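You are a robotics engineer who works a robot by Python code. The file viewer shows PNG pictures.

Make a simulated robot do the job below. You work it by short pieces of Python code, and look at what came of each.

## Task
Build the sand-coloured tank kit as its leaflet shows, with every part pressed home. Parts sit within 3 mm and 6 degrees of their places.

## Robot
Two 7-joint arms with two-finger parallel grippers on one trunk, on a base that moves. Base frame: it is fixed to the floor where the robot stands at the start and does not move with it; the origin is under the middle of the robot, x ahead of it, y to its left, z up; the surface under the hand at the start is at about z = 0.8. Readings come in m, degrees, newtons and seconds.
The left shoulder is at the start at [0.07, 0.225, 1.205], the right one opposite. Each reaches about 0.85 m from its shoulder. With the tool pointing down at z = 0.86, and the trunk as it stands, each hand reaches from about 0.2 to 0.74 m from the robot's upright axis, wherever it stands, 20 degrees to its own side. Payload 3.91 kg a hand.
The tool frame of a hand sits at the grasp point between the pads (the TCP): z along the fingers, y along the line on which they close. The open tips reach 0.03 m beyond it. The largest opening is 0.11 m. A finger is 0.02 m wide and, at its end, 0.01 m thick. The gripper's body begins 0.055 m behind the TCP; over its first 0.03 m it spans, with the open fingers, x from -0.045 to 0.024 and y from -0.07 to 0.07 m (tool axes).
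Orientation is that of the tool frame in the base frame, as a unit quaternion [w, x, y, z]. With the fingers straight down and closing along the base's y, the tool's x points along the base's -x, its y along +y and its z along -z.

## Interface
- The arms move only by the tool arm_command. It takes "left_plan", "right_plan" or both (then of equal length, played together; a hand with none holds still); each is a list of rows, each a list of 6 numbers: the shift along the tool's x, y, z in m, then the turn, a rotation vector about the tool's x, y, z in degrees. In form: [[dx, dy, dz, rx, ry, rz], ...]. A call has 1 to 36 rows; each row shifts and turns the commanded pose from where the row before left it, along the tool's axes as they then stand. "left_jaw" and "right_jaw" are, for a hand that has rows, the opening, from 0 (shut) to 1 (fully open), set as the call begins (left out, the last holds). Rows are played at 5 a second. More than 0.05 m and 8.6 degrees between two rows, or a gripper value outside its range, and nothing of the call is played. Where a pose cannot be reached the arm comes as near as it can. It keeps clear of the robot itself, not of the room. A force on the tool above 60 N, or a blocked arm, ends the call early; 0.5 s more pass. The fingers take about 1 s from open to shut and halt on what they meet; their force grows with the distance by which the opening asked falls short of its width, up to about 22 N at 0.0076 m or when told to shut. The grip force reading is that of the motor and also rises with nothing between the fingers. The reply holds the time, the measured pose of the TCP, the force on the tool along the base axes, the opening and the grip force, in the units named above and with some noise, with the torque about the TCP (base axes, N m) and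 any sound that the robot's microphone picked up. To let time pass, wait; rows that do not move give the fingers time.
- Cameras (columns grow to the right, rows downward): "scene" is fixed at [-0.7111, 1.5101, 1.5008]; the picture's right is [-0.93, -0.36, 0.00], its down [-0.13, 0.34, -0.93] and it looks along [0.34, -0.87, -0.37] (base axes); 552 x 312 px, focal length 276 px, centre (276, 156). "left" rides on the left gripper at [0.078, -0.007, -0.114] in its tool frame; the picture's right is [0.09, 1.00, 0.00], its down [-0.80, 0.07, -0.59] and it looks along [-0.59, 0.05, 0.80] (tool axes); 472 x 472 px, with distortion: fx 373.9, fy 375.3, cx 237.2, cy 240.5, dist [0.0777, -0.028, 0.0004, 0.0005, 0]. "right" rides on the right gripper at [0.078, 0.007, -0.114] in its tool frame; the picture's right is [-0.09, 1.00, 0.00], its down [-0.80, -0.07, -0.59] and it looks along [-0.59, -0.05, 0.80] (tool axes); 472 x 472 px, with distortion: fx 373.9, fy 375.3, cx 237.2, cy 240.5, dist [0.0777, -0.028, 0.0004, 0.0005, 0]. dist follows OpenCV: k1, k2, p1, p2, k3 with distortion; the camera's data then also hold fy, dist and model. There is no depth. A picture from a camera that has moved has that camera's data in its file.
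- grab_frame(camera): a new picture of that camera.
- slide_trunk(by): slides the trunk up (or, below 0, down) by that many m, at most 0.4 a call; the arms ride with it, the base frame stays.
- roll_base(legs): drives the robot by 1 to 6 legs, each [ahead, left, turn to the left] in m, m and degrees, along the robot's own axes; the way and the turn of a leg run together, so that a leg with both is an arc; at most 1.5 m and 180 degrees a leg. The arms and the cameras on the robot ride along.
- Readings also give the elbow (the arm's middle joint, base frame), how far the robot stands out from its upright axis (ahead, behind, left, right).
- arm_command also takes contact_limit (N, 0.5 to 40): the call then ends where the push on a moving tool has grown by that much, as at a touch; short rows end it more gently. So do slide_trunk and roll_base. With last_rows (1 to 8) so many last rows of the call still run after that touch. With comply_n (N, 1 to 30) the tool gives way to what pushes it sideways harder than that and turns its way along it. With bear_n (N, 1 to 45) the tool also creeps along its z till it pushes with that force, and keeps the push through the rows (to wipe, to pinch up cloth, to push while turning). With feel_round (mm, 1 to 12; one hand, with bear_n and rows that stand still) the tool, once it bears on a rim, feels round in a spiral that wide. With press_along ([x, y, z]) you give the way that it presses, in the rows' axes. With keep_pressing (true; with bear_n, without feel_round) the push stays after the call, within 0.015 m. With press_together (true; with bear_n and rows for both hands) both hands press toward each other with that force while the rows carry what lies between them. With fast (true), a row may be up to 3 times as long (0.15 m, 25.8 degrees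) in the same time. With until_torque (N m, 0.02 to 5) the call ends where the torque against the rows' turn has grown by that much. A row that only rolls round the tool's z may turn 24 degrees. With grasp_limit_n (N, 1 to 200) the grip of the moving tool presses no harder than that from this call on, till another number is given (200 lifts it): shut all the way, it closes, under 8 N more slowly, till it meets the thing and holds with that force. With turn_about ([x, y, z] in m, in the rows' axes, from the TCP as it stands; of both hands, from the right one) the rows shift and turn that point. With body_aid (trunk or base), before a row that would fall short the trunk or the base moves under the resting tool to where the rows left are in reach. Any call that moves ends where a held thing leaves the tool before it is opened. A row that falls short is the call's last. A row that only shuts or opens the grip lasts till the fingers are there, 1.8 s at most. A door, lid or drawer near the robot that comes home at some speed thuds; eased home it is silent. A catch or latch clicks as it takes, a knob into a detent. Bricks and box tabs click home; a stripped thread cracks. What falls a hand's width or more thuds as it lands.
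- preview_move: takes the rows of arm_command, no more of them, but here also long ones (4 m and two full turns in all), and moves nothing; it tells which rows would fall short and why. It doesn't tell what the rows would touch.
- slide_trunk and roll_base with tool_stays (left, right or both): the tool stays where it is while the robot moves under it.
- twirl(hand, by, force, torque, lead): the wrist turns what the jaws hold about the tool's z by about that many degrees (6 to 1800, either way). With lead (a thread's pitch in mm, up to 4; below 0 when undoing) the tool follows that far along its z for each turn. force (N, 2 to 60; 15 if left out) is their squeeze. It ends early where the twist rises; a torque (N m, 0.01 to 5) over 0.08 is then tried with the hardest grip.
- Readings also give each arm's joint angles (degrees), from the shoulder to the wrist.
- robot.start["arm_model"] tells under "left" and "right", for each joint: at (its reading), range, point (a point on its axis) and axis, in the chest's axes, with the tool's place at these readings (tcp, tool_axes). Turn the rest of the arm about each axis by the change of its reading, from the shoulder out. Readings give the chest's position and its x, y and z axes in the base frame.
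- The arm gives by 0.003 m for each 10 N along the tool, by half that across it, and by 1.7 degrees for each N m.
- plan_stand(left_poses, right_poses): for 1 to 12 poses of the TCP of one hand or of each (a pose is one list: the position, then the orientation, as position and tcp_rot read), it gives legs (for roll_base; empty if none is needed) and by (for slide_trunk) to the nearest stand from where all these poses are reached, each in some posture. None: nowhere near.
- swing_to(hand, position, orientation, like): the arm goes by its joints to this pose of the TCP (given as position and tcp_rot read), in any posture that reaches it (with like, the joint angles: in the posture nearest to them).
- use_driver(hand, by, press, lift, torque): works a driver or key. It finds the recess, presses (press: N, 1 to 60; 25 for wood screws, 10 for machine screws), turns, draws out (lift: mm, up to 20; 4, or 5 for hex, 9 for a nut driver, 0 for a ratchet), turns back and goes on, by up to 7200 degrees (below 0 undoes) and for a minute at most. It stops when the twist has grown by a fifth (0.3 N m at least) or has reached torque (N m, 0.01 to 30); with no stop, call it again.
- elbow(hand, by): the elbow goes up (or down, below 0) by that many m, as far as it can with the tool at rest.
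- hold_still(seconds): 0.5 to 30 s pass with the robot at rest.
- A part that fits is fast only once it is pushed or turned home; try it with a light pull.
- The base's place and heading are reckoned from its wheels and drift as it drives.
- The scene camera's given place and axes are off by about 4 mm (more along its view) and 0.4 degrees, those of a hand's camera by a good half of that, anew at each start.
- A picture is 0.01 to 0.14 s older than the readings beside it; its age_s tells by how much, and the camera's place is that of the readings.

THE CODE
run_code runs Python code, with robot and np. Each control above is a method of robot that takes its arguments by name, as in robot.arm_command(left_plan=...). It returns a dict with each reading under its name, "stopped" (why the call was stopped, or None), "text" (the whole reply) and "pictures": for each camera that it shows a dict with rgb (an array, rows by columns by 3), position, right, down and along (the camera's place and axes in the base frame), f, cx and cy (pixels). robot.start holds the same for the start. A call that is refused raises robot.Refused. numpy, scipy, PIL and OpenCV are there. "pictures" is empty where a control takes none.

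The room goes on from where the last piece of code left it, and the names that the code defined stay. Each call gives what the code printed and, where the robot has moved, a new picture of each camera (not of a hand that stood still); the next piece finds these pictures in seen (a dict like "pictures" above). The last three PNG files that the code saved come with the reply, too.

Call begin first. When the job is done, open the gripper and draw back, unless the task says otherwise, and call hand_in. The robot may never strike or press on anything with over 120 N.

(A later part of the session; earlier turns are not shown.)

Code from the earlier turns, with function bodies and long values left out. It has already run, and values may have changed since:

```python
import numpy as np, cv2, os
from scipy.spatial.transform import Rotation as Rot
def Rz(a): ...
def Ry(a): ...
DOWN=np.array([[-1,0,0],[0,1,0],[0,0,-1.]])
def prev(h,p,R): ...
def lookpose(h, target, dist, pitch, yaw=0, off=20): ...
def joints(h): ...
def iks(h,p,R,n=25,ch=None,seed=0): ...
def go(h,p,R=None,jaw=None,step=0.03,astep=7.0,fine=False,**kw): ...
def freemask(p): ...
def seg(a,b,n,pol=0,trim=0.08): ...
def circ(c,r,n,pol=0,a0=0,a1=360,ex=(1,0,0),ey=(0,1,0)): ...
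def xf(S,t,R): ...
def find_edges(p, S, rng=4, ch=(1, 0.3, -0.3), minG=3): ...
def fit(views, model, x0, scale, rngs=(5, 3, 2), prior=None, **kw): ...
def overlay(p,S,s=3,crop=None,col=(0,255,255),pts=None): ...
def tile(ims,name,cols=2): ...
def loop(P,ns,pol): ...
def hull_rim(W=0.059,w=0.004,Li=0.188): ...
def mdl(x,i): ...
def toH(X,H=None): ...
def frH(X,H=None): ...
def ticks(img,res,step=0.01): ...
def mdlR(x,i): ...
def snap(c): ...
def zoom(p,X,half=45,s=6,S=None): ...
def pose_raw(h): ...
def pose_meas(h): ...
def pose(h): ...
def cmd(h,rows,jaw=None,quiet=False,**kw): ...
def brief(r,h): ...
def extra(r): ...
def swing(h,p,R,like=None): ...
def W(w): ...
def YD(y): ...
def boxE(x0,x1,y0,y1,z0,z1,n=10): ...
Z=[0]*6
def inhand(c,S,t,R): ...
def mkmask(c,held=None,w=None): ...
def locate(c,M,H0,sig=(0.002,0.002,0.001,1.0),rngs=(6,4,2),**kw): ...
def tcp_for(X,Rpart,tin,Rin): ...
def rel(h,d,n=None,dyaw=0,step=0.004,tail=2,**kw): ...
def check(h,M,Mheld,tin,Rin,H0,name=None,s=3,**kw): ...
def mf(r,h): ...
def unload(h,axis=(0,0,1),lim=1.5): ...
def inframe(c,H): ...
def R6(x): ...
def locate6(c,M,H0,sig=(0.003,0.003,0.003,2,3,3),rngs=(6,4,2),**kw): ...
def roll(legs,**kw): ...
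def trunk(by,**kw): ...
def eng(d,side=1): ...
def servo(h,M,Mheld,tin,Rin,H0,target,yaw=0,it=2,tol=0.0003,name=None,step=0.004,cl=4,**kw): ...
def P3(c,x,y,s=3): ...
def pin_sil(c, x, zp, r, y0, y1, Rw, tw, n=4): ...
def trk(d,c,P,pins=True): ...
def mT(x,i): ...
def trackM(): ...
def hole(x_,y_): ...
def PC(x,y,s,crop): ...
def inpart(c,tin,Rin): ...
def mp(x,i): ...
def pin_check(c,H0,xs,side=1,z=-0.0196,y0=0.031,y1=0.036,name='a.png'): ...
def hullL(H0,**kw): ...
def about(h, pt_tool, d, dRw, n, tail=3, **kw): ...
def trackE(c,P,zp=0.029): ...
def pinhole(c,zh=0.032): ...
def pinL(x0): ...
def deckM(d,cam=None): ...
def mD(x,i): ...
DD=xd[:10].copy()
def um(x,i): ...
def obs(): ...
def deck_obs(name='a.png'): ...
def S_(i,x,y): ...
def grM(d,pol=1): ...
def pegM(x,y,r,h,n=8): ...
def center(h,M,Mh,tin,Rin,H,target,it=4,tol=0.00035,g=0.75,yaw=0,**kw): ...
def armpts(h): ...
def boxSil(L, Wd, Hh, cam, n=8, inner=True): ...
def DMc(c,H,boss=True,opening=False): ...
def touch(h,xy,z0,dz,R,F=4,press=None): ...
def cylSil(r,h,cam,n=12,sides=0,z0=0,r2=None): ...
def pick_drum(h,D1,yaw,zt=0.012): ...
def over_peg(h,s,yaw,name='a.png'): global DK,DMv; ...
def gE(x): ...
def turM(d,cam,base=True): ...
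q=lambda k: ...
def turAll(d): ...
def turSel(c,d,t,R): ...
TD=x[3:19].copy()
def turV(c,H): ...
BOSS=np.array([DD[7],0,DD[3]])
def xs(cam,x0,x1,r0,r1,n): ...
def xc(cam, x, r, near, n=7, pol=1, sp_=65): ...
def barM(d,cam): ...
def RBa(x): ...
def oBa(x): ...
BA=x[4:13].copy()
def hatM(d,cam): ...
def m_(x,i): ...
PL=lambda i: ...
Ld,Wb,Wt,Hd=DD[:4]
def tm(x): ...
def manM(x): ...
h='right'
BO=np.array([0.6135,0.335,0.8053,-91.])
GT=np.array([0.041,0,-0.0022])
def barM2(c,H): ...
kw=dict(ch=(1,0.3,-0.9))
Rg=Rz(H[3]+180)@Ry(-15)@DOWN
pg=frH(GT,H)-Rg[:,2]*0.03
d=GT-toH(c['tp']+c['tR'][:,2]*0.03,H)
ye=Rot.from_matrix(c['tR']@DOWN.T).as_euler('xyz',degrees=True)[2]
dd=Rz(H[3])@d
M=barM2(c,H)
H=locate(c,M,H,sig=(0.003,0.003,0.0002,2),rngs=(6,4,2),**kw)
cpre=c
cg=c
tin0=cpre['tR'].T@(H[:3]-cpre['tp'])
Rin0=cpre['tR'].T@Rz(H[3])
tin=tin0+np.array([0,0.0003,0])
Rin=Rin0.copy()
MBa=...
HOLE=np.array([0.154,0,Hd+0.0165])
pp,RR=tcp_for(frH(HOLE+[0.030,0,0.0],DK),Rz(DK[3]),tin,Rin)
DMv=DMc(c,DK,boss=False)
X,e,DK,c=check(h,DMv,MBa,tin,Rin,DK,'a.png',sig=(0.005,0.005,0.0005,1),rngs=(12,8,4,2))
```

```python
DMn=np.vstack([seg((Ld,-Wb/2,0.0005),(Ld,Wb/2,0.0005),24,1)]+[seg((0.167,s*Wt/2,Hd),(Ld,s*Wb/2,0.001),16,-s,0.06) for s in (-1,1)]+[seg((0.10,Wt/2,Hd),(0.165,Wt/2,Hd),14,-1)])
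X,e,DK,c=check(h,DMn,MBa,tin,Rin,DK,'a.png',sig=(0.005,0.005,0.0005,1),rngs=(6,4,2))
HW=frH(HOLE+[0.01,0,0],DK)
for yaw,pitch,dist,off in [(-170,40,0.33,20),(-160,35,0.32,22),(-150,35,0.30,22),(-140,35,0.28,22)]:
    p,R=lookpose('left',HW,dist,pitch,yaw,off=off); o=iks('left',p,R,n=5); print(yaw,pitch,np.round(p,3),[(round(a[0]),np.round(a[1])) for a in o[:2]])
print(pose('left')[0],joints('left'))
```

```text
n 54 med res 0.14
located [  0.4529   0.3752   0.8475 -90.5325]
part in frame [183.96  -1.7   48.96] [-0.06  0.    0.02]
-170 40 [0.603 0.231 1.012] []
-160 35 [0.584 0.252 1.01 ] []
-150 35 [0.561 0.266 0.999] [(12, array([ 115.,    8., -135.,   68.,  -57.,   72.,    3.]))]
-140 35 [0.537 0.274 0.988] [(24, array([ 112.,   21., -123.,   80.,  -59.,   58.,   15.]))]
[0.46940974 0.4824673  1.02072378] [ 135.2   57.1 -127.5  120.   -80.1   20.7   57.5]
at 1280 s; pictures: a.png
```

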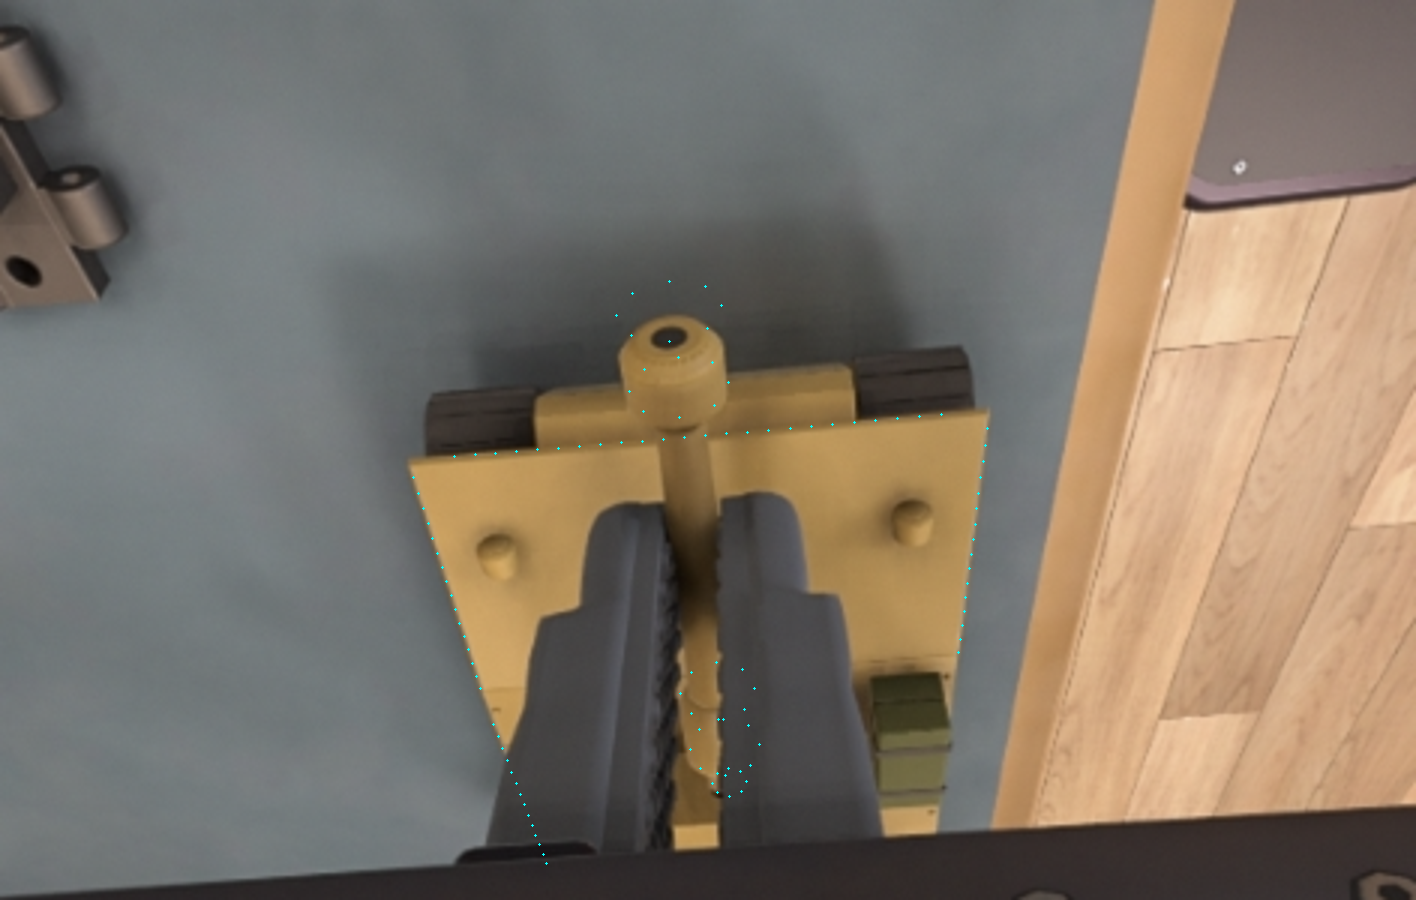

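```python
X,e,DK,c=center(h,DMn,MBa,tin,Rin,DK,HOLE+[0.0165,0,0],it=4,sig=(0.002,0.002,0.0006,1),rngs=(6,4,2))
p,R=lookpose('left',HW,0.30,35,-150,off=22)
r=go('left',np.array([0.56,0.38,1.03]),Rz(-120)@Ry(-15)@DOWN,jaw=W(0.09))
r=go('left',p,R,step=0.02); print(joints('left'))
co=snap('left')
tile([overlay(co,None,2),zoom(co,HW,50,6)],'a.png',2)
```

```text
n 54 med res 0.13
located [  0.4529   0.3752   0.8475 -90.5426]
part in frame [183.95  -1.7   48.97] [-0.06  0.    0.03]
R t 1282.4 p [0.4502 0.1559 0.9116] e [  0.1 -15.   89.4] F [-0.4  0.5  0.3] M [ 0.04 -0.03 -0.01] w 0.0063 gf 21.9 stop None
n 55 med res 0.14
located [  0.4521   0.3754   0.8491 -90.5542]
part in frame [170.55   0.22  37.58] [-0.15  0.09  0.11]
L t 1284.1 p [0.5587 0.38   1.0307] e [   0.   -14.9 -119.8] F [-0.4  0.4  0.1] M [ 0.01 -0.01 -0.01] w 0.09 gf 0.0 stop None
L t 1285.8 p [0.5624 0.2652 1.0014] e [   0.1  -35.  -150.4] F [0.4 0.4 0.7] M [ 0.01 -0.01 -0.02] w 0.09 gf 0.1 stop None
[ 113.5    7.7 -131.6   66.7  -64.    70.8   -1.8]
at 1286 s; pictures: scene, right, left, a.png
```

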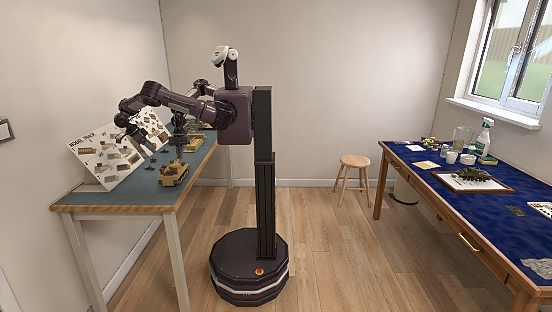

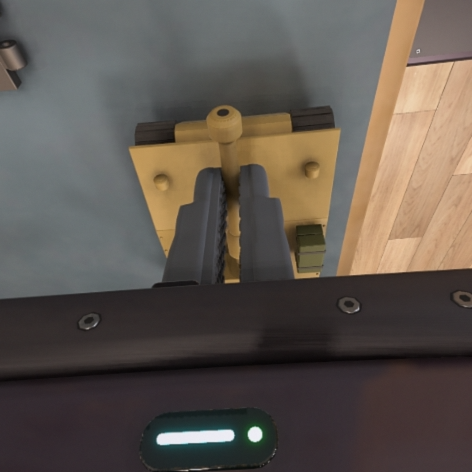

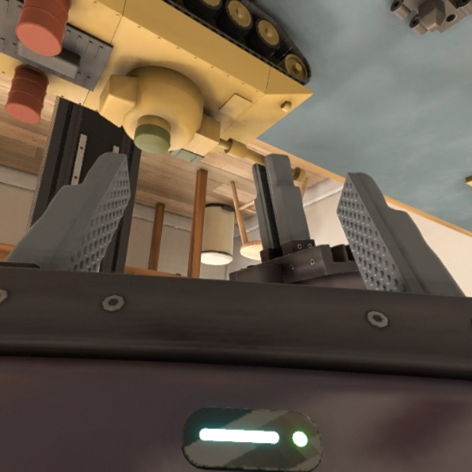

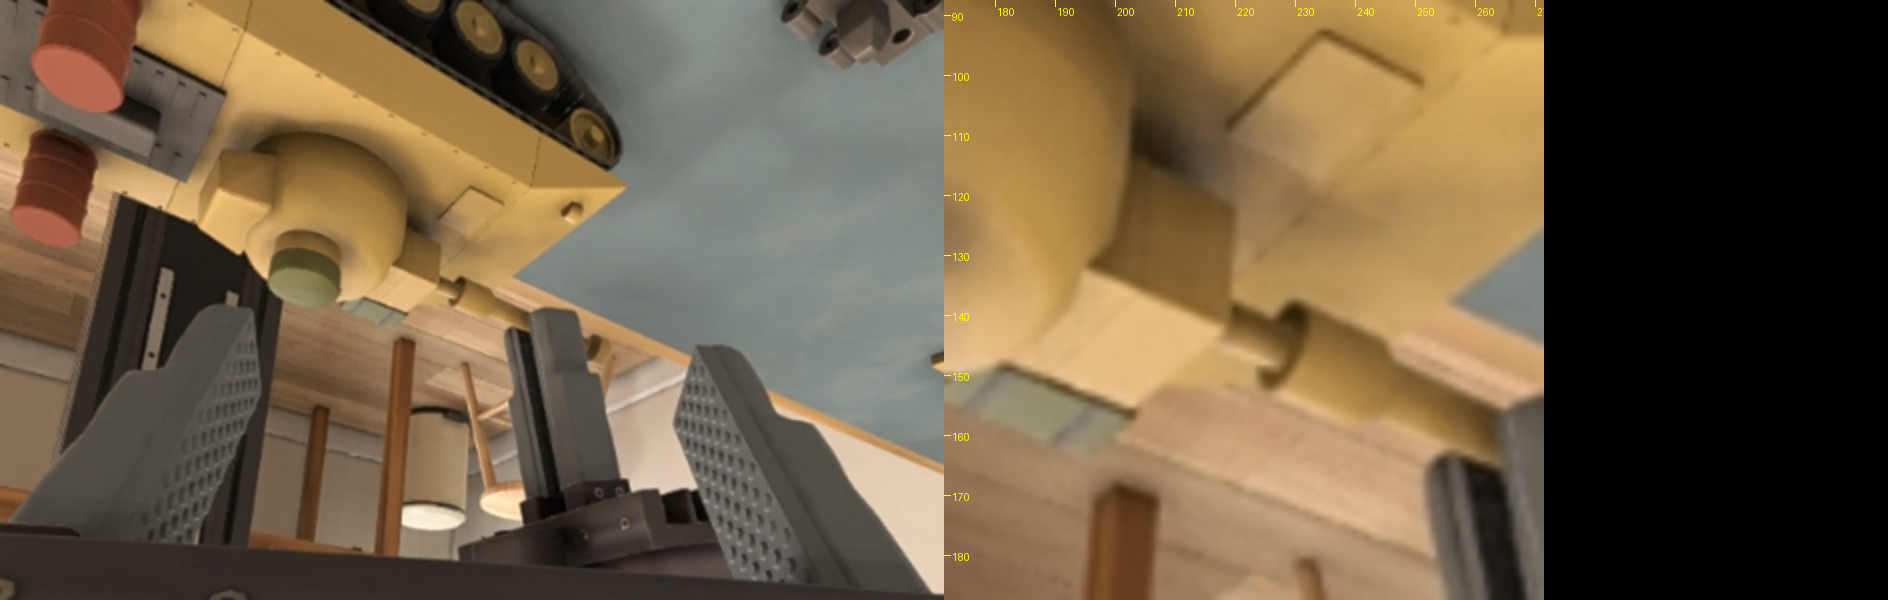

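```python
DKo=DK.copy(); mkmask(co,w=0.09)
DKo=locate(co,np.vstack([seg((0.02,Wb/2,0),(Ld,Wb/2,0),36,-1,0.04),seg((0.03,Wt/2,Hd),(0.165,Wt/2,Hd),24,-1,0.04),seg((Ld,-0.02,0.0005),(Ld,Wb/2,0.0005),20,1),seg((0.071,-0.02,Hd+0.002),(0.071,0.02,Hd+0.002),10,-1)]),DK,sig=(0.004,0.004,0.001,1),rngs=(6,4,2))
def side(x,yb):
    xm,z0,z1,xb,zb,pb=x; w=0.012
    A=np.vstack([seg((0.142,w,z1),(xm,w,z1),8,0),seg((0.144,w,z0),(xm,w,z0),6,0),seg((xm,w,z0),(xm,w,z1-0.005),6,0),seg((0.14,-w,z1),(xm,-w,z1),8,0),seg((xm,-w,z1),(xm,0.006,z1),6,0)])
    o=np.array([xb,yb,zb]); R_=Ry(pb); cam=R_.T@(inframe(co,DKo)['position']-o)
    B=np.vstack([xs(cam,-0.0095,-0.003,0.003,0.003,5),xs(cam,0.001,0.013,0.006,0.006,7),xs(cam,0.019,0.028,0.0041,0.004,4),xc(cam,0,0.006,1,7,0)]); B[:,6]=0
    return np.vstack([A,xf(B,o,R_)])
def obs_side(X,name='a.png'):
    global co
    q=snap('left'); co=dict(co); co['rgb']=q['rgb']
    x=fit(1,lambda x,i:(co,xf(side(x,X[1]),DKo[:3],Rz(DKo[3]))),[0.154,Hd+0.0075,Hd+0.0255,X[0],X[2],0],[.001]*5+[1],(3,2,1.5),prior=lambda x:[x[5]*1.0],ch=(1,0.6,0))
    print(np.round(x[:5]*1000,2),'pin above hole',round((x[4]-(x[1]+x[2])/2)*1000,2),'gap',round((x[3]-x[0])*1000,2))
    zoom(co,HW,45,10,xf(side(x,X[1]),DKo[:3],Rz(DKo[3]))).save(name); return x
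xo=obs_side(X)
```

```text
n 77 med res 0.12
located [  0.4517   0.374    0.8509 -90.6137]
n 74 med res 0.14
[154.21  29.03  46.24 169.06  36.92] pin above hole -0.71 gap 14.85
at 1286 s; pictures: a.png
```

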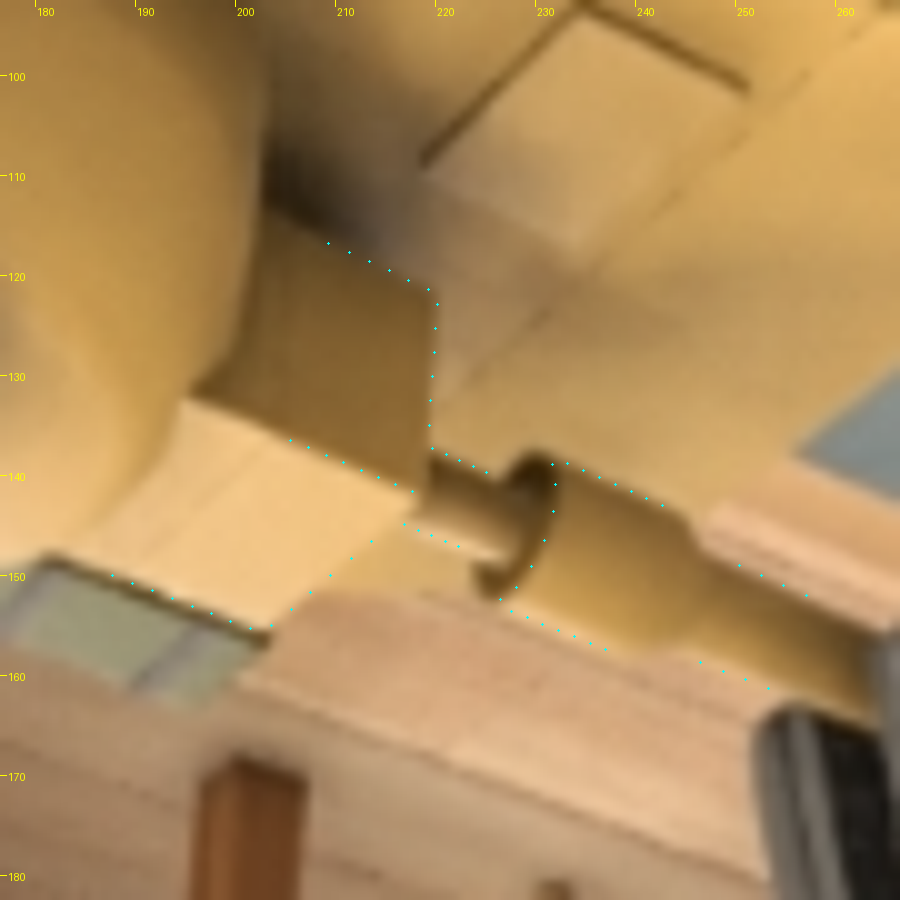

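```python
fw=-Rz(DK[3])[:,0]
r=rel(h,fw*0.003+[0,0,0.0005],step=0.001,tail=3,contact_limit=2.5)
X,e,DK,c=check(h,DMn,MBa,tin,Rin,DK,None,sig=(0.002,0.002,0.001,1),rngs=(5,3,2))
xo=obs_side(X-[0.0014,0,0.0007])
dz=-(xo[4]-(xo[1]+xo[2])/2)-0.0002; dy=-X[1]
r=rel(h,fw*0.001+Rz(DK[3])[:,1]*dy*0.8+[0,0,dz*0.8],step=0.001,tail=3,contact_limit=2.5)
r=rel(h,fw*0.006,step=0.0007,tail=3,contact_limit=2.5)
X,e,DK,c=check(h,DMn,MBa,tin,Rin,DK,None,sig=(0.002,0.002,0.001,1),rngs=(5,3,2))
q=snap('left'); co['rgb']=q['rgb']; zoom(co,HW,60,8,xf(side(xo,0),DKo[:3],Rz(DKo[3]))[:34]).save('a.png')
```

```text
R t 1288.2 p [0.4503 0.1585 0.9119] e [  0.1 -15.   89.4] F [ 0.4 -0.5 -0.3] M [-0.03 -0.02  0.  ] w 0.0063 gf 21.7 stop None
n 55 med res 0.17
located [  0.4519   0.3741   0.846  -90.5004]
part in frame [168.38   0.36  37.89] [-0.06  0.   -0.02]
n 73 med res 0.14
[153.76  29.59  46.88 165.87  37.52] pin above hole -0.71 gap 12.11
R t 1289.3 p [0.45   0.1592 0.9123] e [  0.1 -15.   89.4] F [-0.   0.5 -0.7] M [-0.01  0.   -0.01] w 0.0063 gf 22.2 stop None
R t 1291.9 p [0.4499 0.1648 0.9122] e [  0.  -15.1  89.4] F [ 0.1 -0.5  1.3] M [ 0.06 -0.    0.  ] w 0.0063 gf 22.3 stop None
n 51 med res 0.11
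located [  0.4526   0.3729   0.8471 -90.442 ]
part in frame [159.79  -0.77  38.28] [-0.12  0.21 -0.03]
at 1292 s; pictures: scene, right, a.png
```

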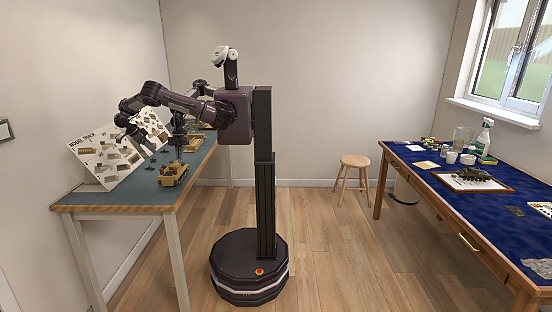

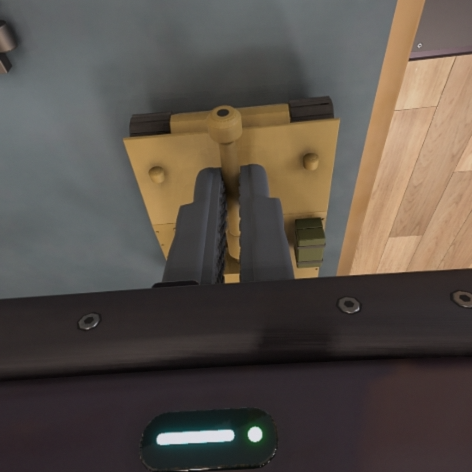

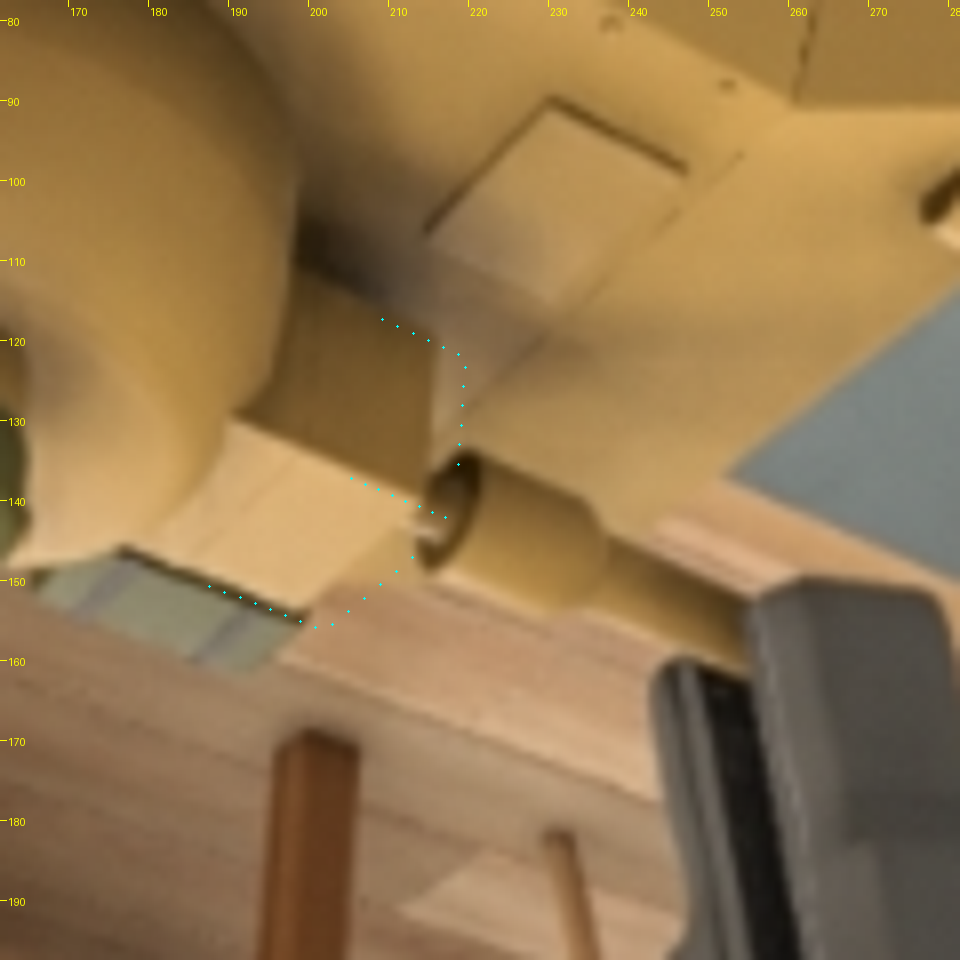

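```python
DK=DK+np.array([0,0.0045,0,0])
X,e,DK,c=check(h,DMn,MBa,tin,Rin,DK,'b.png',sig=(0.003,0.003,0.001,1),rngs=(8,5,3,2))
MO=np.vstack([seg((0.02,Wb/2,0),(Ld,Wb/2,0),36,-1,0.04),seg((0.03,Wt/2,Hd),(0.165,Wt/2,Hd),24,-1,0.04),seg((Ld,-0.02,0.0005),(Ld,Wb/2,0.0005),20,1),seg((0.071,-0.02,Hd+0.002),(0.071,0.02,Hd+0.002),10,-1)])
DKo0=DKo.copy(); DKo=locate(co,MO,DKo+[0,0.003,0,0],sig=(0.004,0.004,0.0005,1),rngs=(6,4,2)); print(DKo-DKo0)
xo=obs_side(X-[0.0014,0,0.0007])
print(mf(robot.hold_still(seconds=1.5),h))
```

```text
n 55 med res 0.14
located [  0.4523   0.379    0.8476 -90.3155]
part in frame [165.93  -0.8   37.72] [-0.12  0.21 -0.15]
n 75 med res 0.15
located [  0.4522   0.3777   0.851  -90.6198]
[ 0.00050762  0.00370395  0.00005063 -0.00607324]
n 72 med res 0.16
[154.06  28.87  46.29 163.54  37.13] pin above hole -0.45 gap 9.48
[-0.08 -0.9   1.55]
at 1293 s; pictures: scene, b.png, a.png
```

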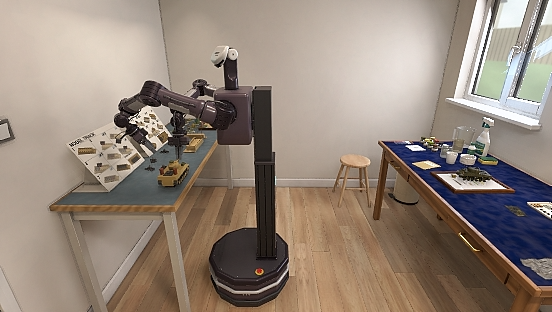

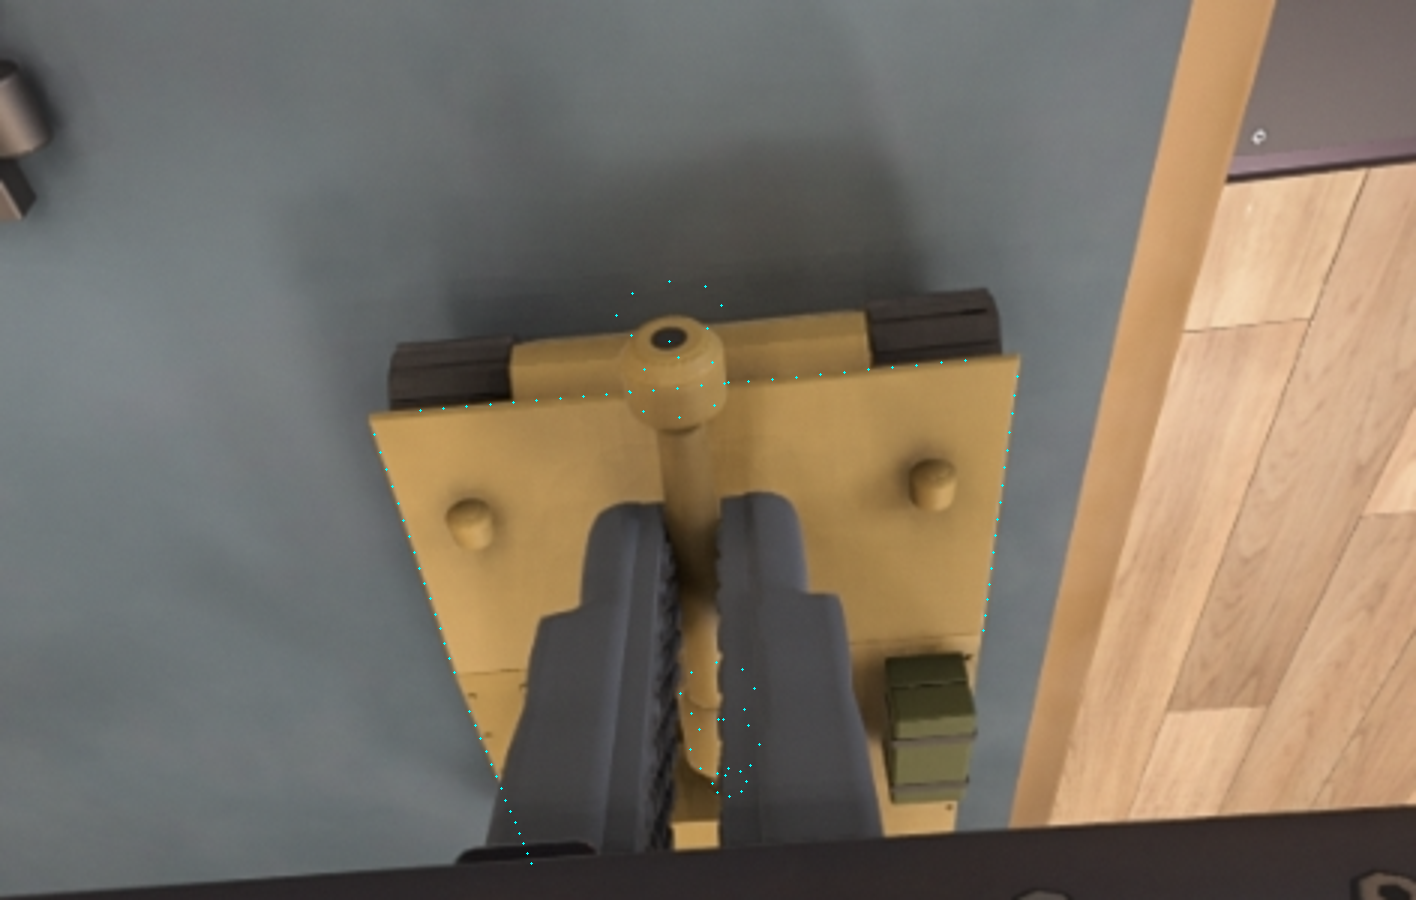

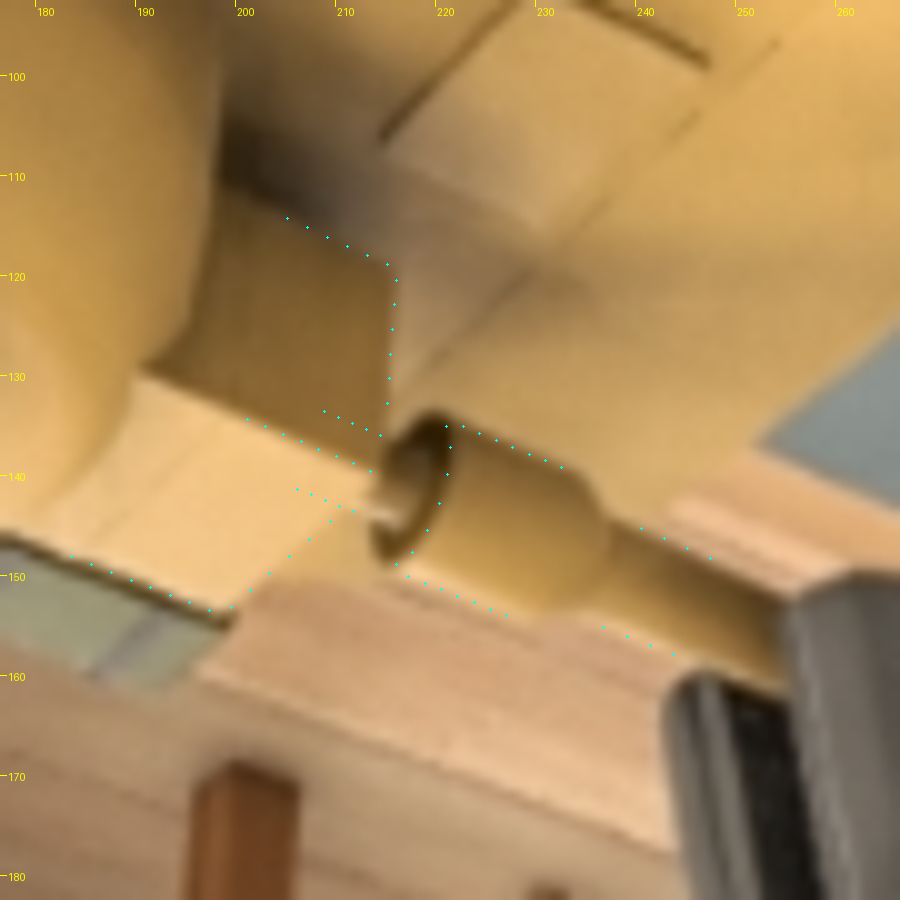

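```python
r=rel(h,(0,0,0.0006),tail=4); print(mf(robot.hold_still(seconds=1.0),h))
r=rel(h,fw*0.003,step=0.0005,tail=3,contact_limit=3); print(mf(robot.hold_still(seconds=1.0),h))
X,e,DK,c=check(h,DMn,MBa,tin,Rin,DK+[0,0.0015,0,0],None,sig=(0.003,0.003,0.001,1),rngs=(8,5,3,2))
q=snap('left'); co['rgb']=q['rgb']
DKo0=DKo.copy(); DKo=locate(co,MO,DKo+[0,0.001,0,0],sig=(0.004,0.004,0.0005,1),rngs=(6,4,2)); print(DKo-DKo0)
xo=obs_side(X-[0.0022,0,0.0007])
```

```text
R t 1294.5 p [0.4499 0.1649 0.9128] e [  0.1 -15.1  89.4] F [-1.2 -1.8 -0.3] M [-0.06  0.    0.02] w 0.0063 gf 22.5 stop None
[-0.23 -0.85 -0.25]
R t 1297.5 p [0.4502 0.1677 0.9125] e [  0.1 -15.   89.5] F [ 0.2  0.2 -2.4] M [-0.07 -0.01 -0.01] w 0.0063 gf 22.0 stop None
[ 0.   -0.05 -1.1 ]
n 55 med res 0.16
located [  0.4528   0.3815   0.8469 -90.1755]
part in frame [165.93  -0.86  37.81] [-0.03 -0.08 -0.22]
n 74 med res 0.12
located [  0.452    0.3813   0.8508 -90.5735]
[-0.00024334  0.00360652 -0.00015426  0.04629988]
n 68 med res 0.16
[154.01  28.75  46.38 163.59  37.24] pin above hole -0.33 gap 9.58
at 1299 s; pictures: scene, right, a.png
```

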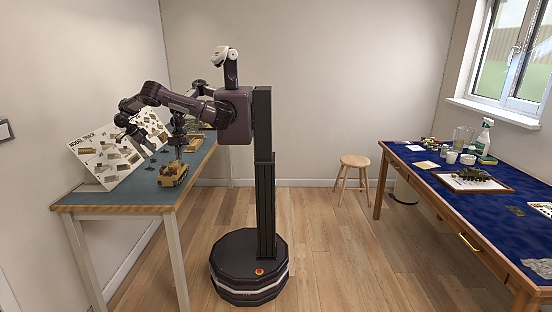

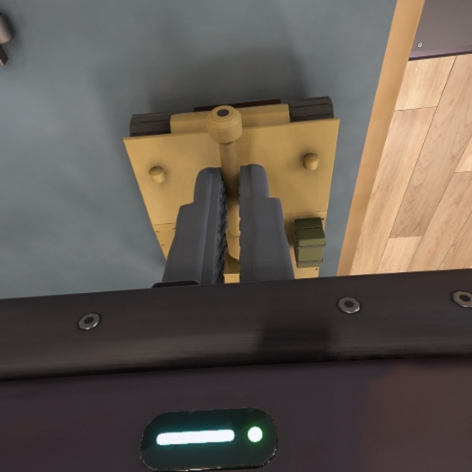

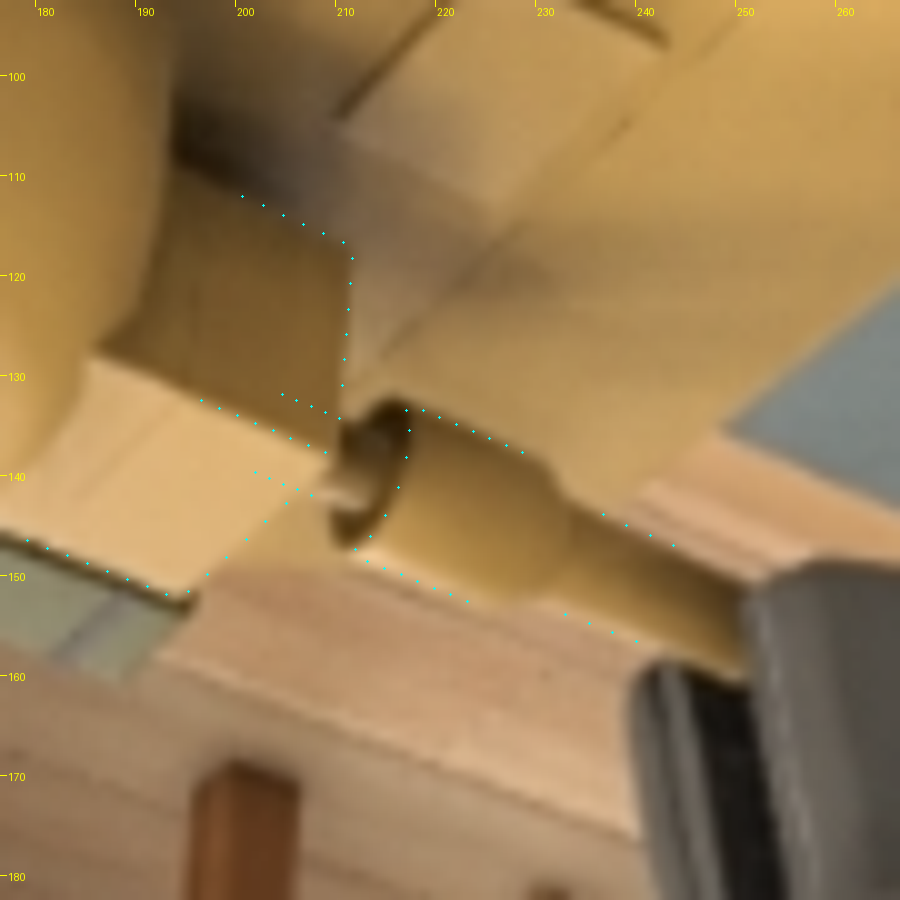

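```python
r=rel(h,-fw*0.0025,step=0.001,tail=3)
X,e,DK,c=check(h,DMn,MBa,tin,Rin,DK,None,sig=(0.003,0.003,0.001,1),rngs=(8,5,3,2))
for i in range(4):
    if abs(X[1]-0.0001)<0.0002: break
    r=rel(h,Rz(DK[3])[:,1]*(0.0001-X[1])*0.8,tail=3)
    X,e,DK,c=check(h,DMn,MBa,tin,Rin,DK,None,sig=(0.003,0.003,0.001,1),rngs=(8,5,3,2))
def watch(X):
    global DKo
    q=snap('left'); co['rgb']=q['rgb']
    DKo0=DKo.copy(); DKo=locate(co,MO,DKo,sig=(0.004,0.004,0.0005,1),rngs=(8,5,3,2)); print('tank moved',np.round((DKo-DKo0)[:3]*1000,1))
    return obs_side(X-[0.0022,0,0.0007])
xo=watch(X)
```

```text
R t 1299.8 p [0.4502 0.1653 0.9126] e [  0.  -15.   89.4] F [ 0.6  0.6 -0.1] M [ 0.04 -0.01  0.01] w 0.0063 gf 22.1 stop None
n 54 med res 0.16
located [  0.4528   0.3812   0.8479 -90.3456]
part in frame [168.12  -0.68  38.31] [-0.09  0.05 -0.16]
R t 1300.7 p [0.4507 0.1654 0.9126] e [  0.  -15.1  89.4] F [-0.2  0.5  0.5] M [-0.02  0.01  0.01] w 0.0063 gf 22.2 stop None
n 54 med res 0.14
located [  0.4528   0.3813   0.848  -90.3375]
part in frame [168.08  -0.79  38.26] [-0.09  0.05 -0.15]
R t 1301.6 p [0.4512 0.1652 0.9127] e [  0.  -15.1  89.4] F [0.  0.4 0.2] M [-0.02 -0.02  0.  ] w 0.0063 gf 22.2 stop None
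n 53 med res 0.12
located [  0.4528   0.3817   0.8476 -90.3108]
part in frame [168.6   -0.08  38.32] [-0.11  0.04 -0.13]
n 74 med res 0.12
located [  0.4521   0.3814   0.8509 -90.5391]
tank moved [0.1 0.1 0. ]
n 73 med res 0.11
[154.03  28.8   46.34 166.44  37.53] pin above hole -0.04 gap 12.42
at 1302 s; pictures: scene, a.png
```

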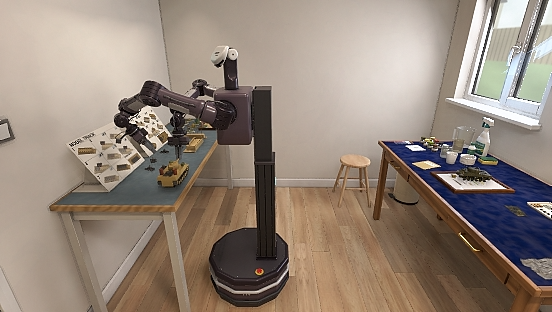

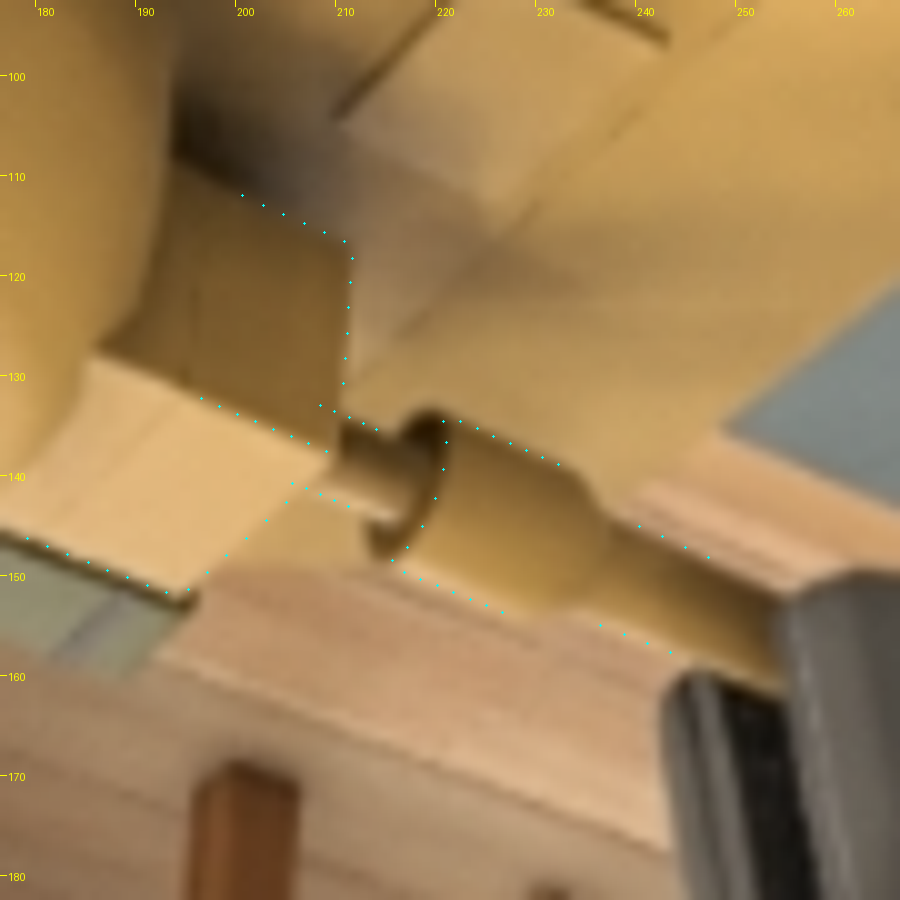

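```python
r=rel(h,fw*0.0022,step=0.0007,tail=3,contact_limit=3)
X,e,DK,c=check(h,DMn,MBa,tin,Rin,DK,None,sig=(0.003,0.003,0.001,1),rngs=(8,5,3,2))
if abs(X[1]-0.0001)>0.0003:
    r=rel(h,Rz(DK[3])[:,1]*(0.0001-X[1]),tail=3)
    X,e,DK,c=check(h,DMn,MBa,tin,Rin,DK,None,sig=(0.003,0.003,0.001,1),rngs=(8,5,3,2))
r=rel(h,fw*0.003,step=0.0007,tail=3,contact_limit=3); print(mf(robot.hold_still(seconds=1.0),h))
X,e,DK,c=check(h,DMn,MBa,tin,Rin,DK,None,sig=(0.003,0.003,0.001,1),rngs=(8,5,3,2))
xo=watch(X)
```

```text
R t 1303.2 p [0.4512 0.1679 0.9125] e [ -0.2 -15.   89.6] F [ 0.3  0.6 -1.3] M [-0.04 -0.    0.01] w 0.0063 gf 22.3 stop None
n 55 med res 0.16
located [  0.453    0.3844   0.847  -90.2246]
part in frame [166.56  -0.77  38.01] [ 0.3  -0.03 -0.04]
R t 1304.1 p [0.4523 0.1684 0.9127] e [ -0.3 -15.   89.7] F [-1.3 -0.1  0.1] M [-0.06  0.02  0.05] w 0.0063 gf 22.4 stop None
n 55 med res 0.16
located [  0.4554   0.3845   0.8476 -90.4653]
part in frame [166.85  -0.57  38.07] [0.3  0.02 0.15]
R t 1305.9 p [0.4524 0.171  0.9129] e [ -0.2 -14.9  89.7] F [-0.8 -0.1 -0.7] M [-0.07  0.01  0.03] w 0.0063 gf 22.4 stop None
[-0.94 -0.84 -0.71]
n 55 med res 0.15
located [  0.456    0.3844   0.8483 -90.7887]
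part in frame [166.05  -0.17  38.1 ] [ 0.2  -0.15  0.42]
n 72 med res 0.22
located [  0.4541   0.3835   0.8506 -90.6724]
tank moved [ 2.   2.1 -0.2]
n 69 med res 0.17
[154.02  29.14  46.65 163.19  38.06] pin above hole 0.17 gap 9.18
at 1307 s; pictures: scene, right, a.png
```

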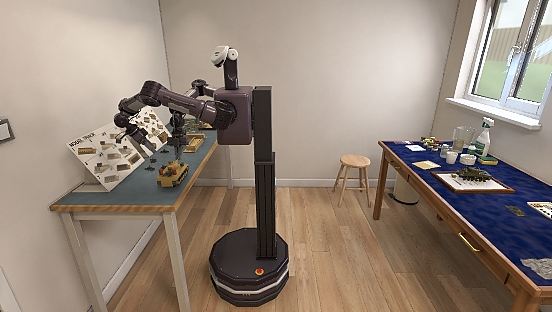

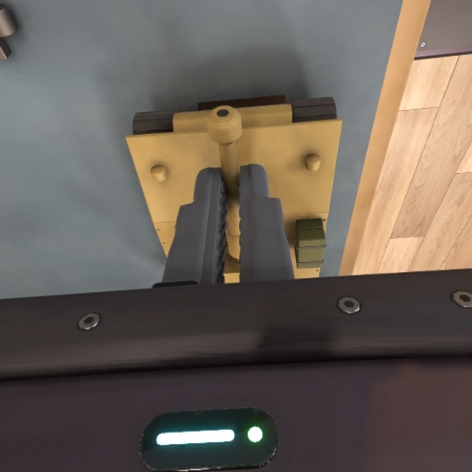

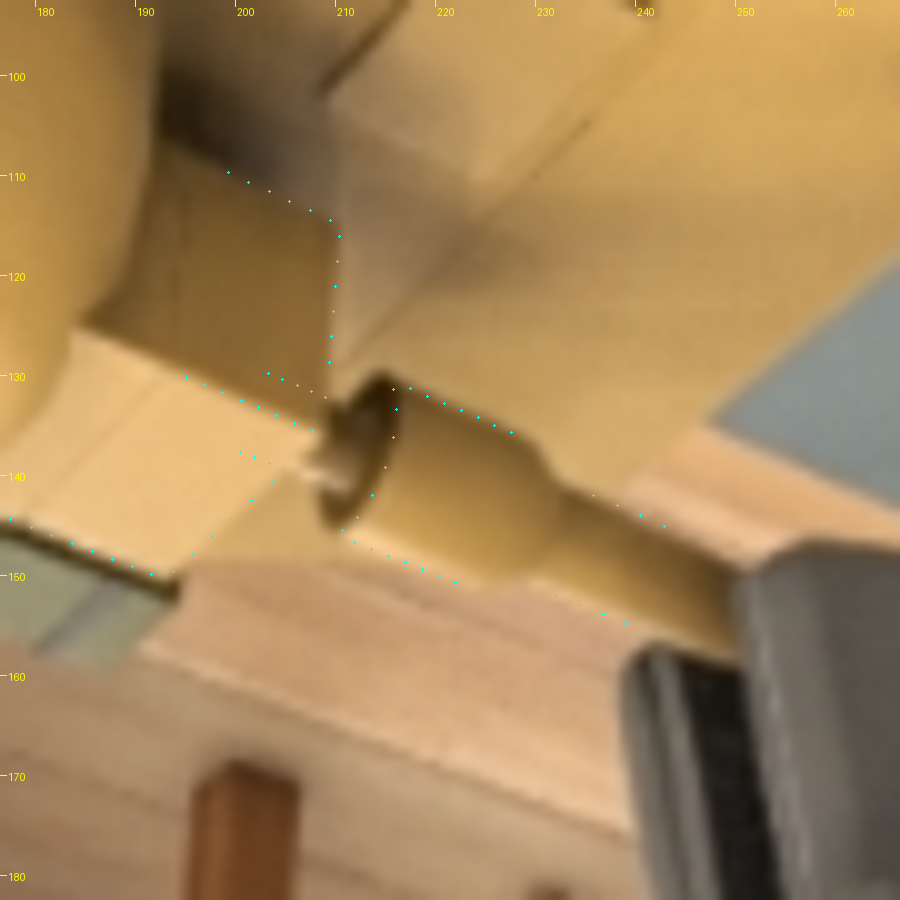

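```python
r=rel(h,-fw*0.0045+[-0.0005,0,0],step=0.001,tail=3)
X,e,DK,c=check(h,DMn,MBa,tin,Rin,DK,None,sig=(0.003,0.003,0.001,1),rngs=(8,5,3,2))
DL=DK+np.array([-0.0025,0.001,0.0015,0])
RL=Rz(DL[3])@Ry(-15)@DOWN
GL=np.array([DD[7]+0.001,0,Hd+0.0065])
pl=frH(GL,DL)-RL[:,2]*0.03; print(pl)
r=go('left',np.array([0.53,0.36,1.02]),Rz(-115)@Ry(-20)@DOWN,jaw=W(0.076),step=0.02)
r=go('left',pl+[0,0.045,0.08],RL,step=0.015)
c=snap('left'); mkmask(c); DMv=DMc(c,DL,boss=False); DL=locate(c,DMv,DL,sig=(0.004,0.004,0.0007,1),rngs=(10,6,3,2))
overlay(c,xf(np.vstack([DMv,xf(turAll(TD)[:144:2],BOSS,np.eye(3))]),DL[:3],Rz(DL[3])),3).save('a.png')
pl=frH(GL,DL)-RL[:,2]*0.03; prev('left',pl,RL);
```

```text
R t 1308.6 p [0.4523 0.1666 0.9128] e [ -0.3 -15.   89.7] F [ 0.1  0.2 -0.6] M [ 0.03 -0.01 -0.02] w 0.0063 gf 21.9 stop None
n 54 med res 0.14
located [  0.4546   0.3861   0.8481 -90.284 ]
part in frame [170.36   0.74  37.96] [ 0.29  0.12 -0.03]
[0.45158774 0.28089572 0.90537503]
L t 1310.5 p [0.5295 0.3619 1.0162] e [   0.2  -19.9 -114.8] F [-0.5  0.6  0.3] M [-0.01  0.01  0.03] w 0.0759 gf 0.0 stop None
L t 1312.3 p [0.4514 0.3256 0.9886] e [ -0.  -15.3 -90.5] F [ 0.3 -0.7 -0.2] M [ 0.03 -0.    0.01] w 0.0759 gf 0.0 stop None
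n 94 med res 0.19
located [  0.4516   0.3838   0.8504 -90.1531]
every row is in reach
at 1312 s; pictures: scene, right, left, a.png
```

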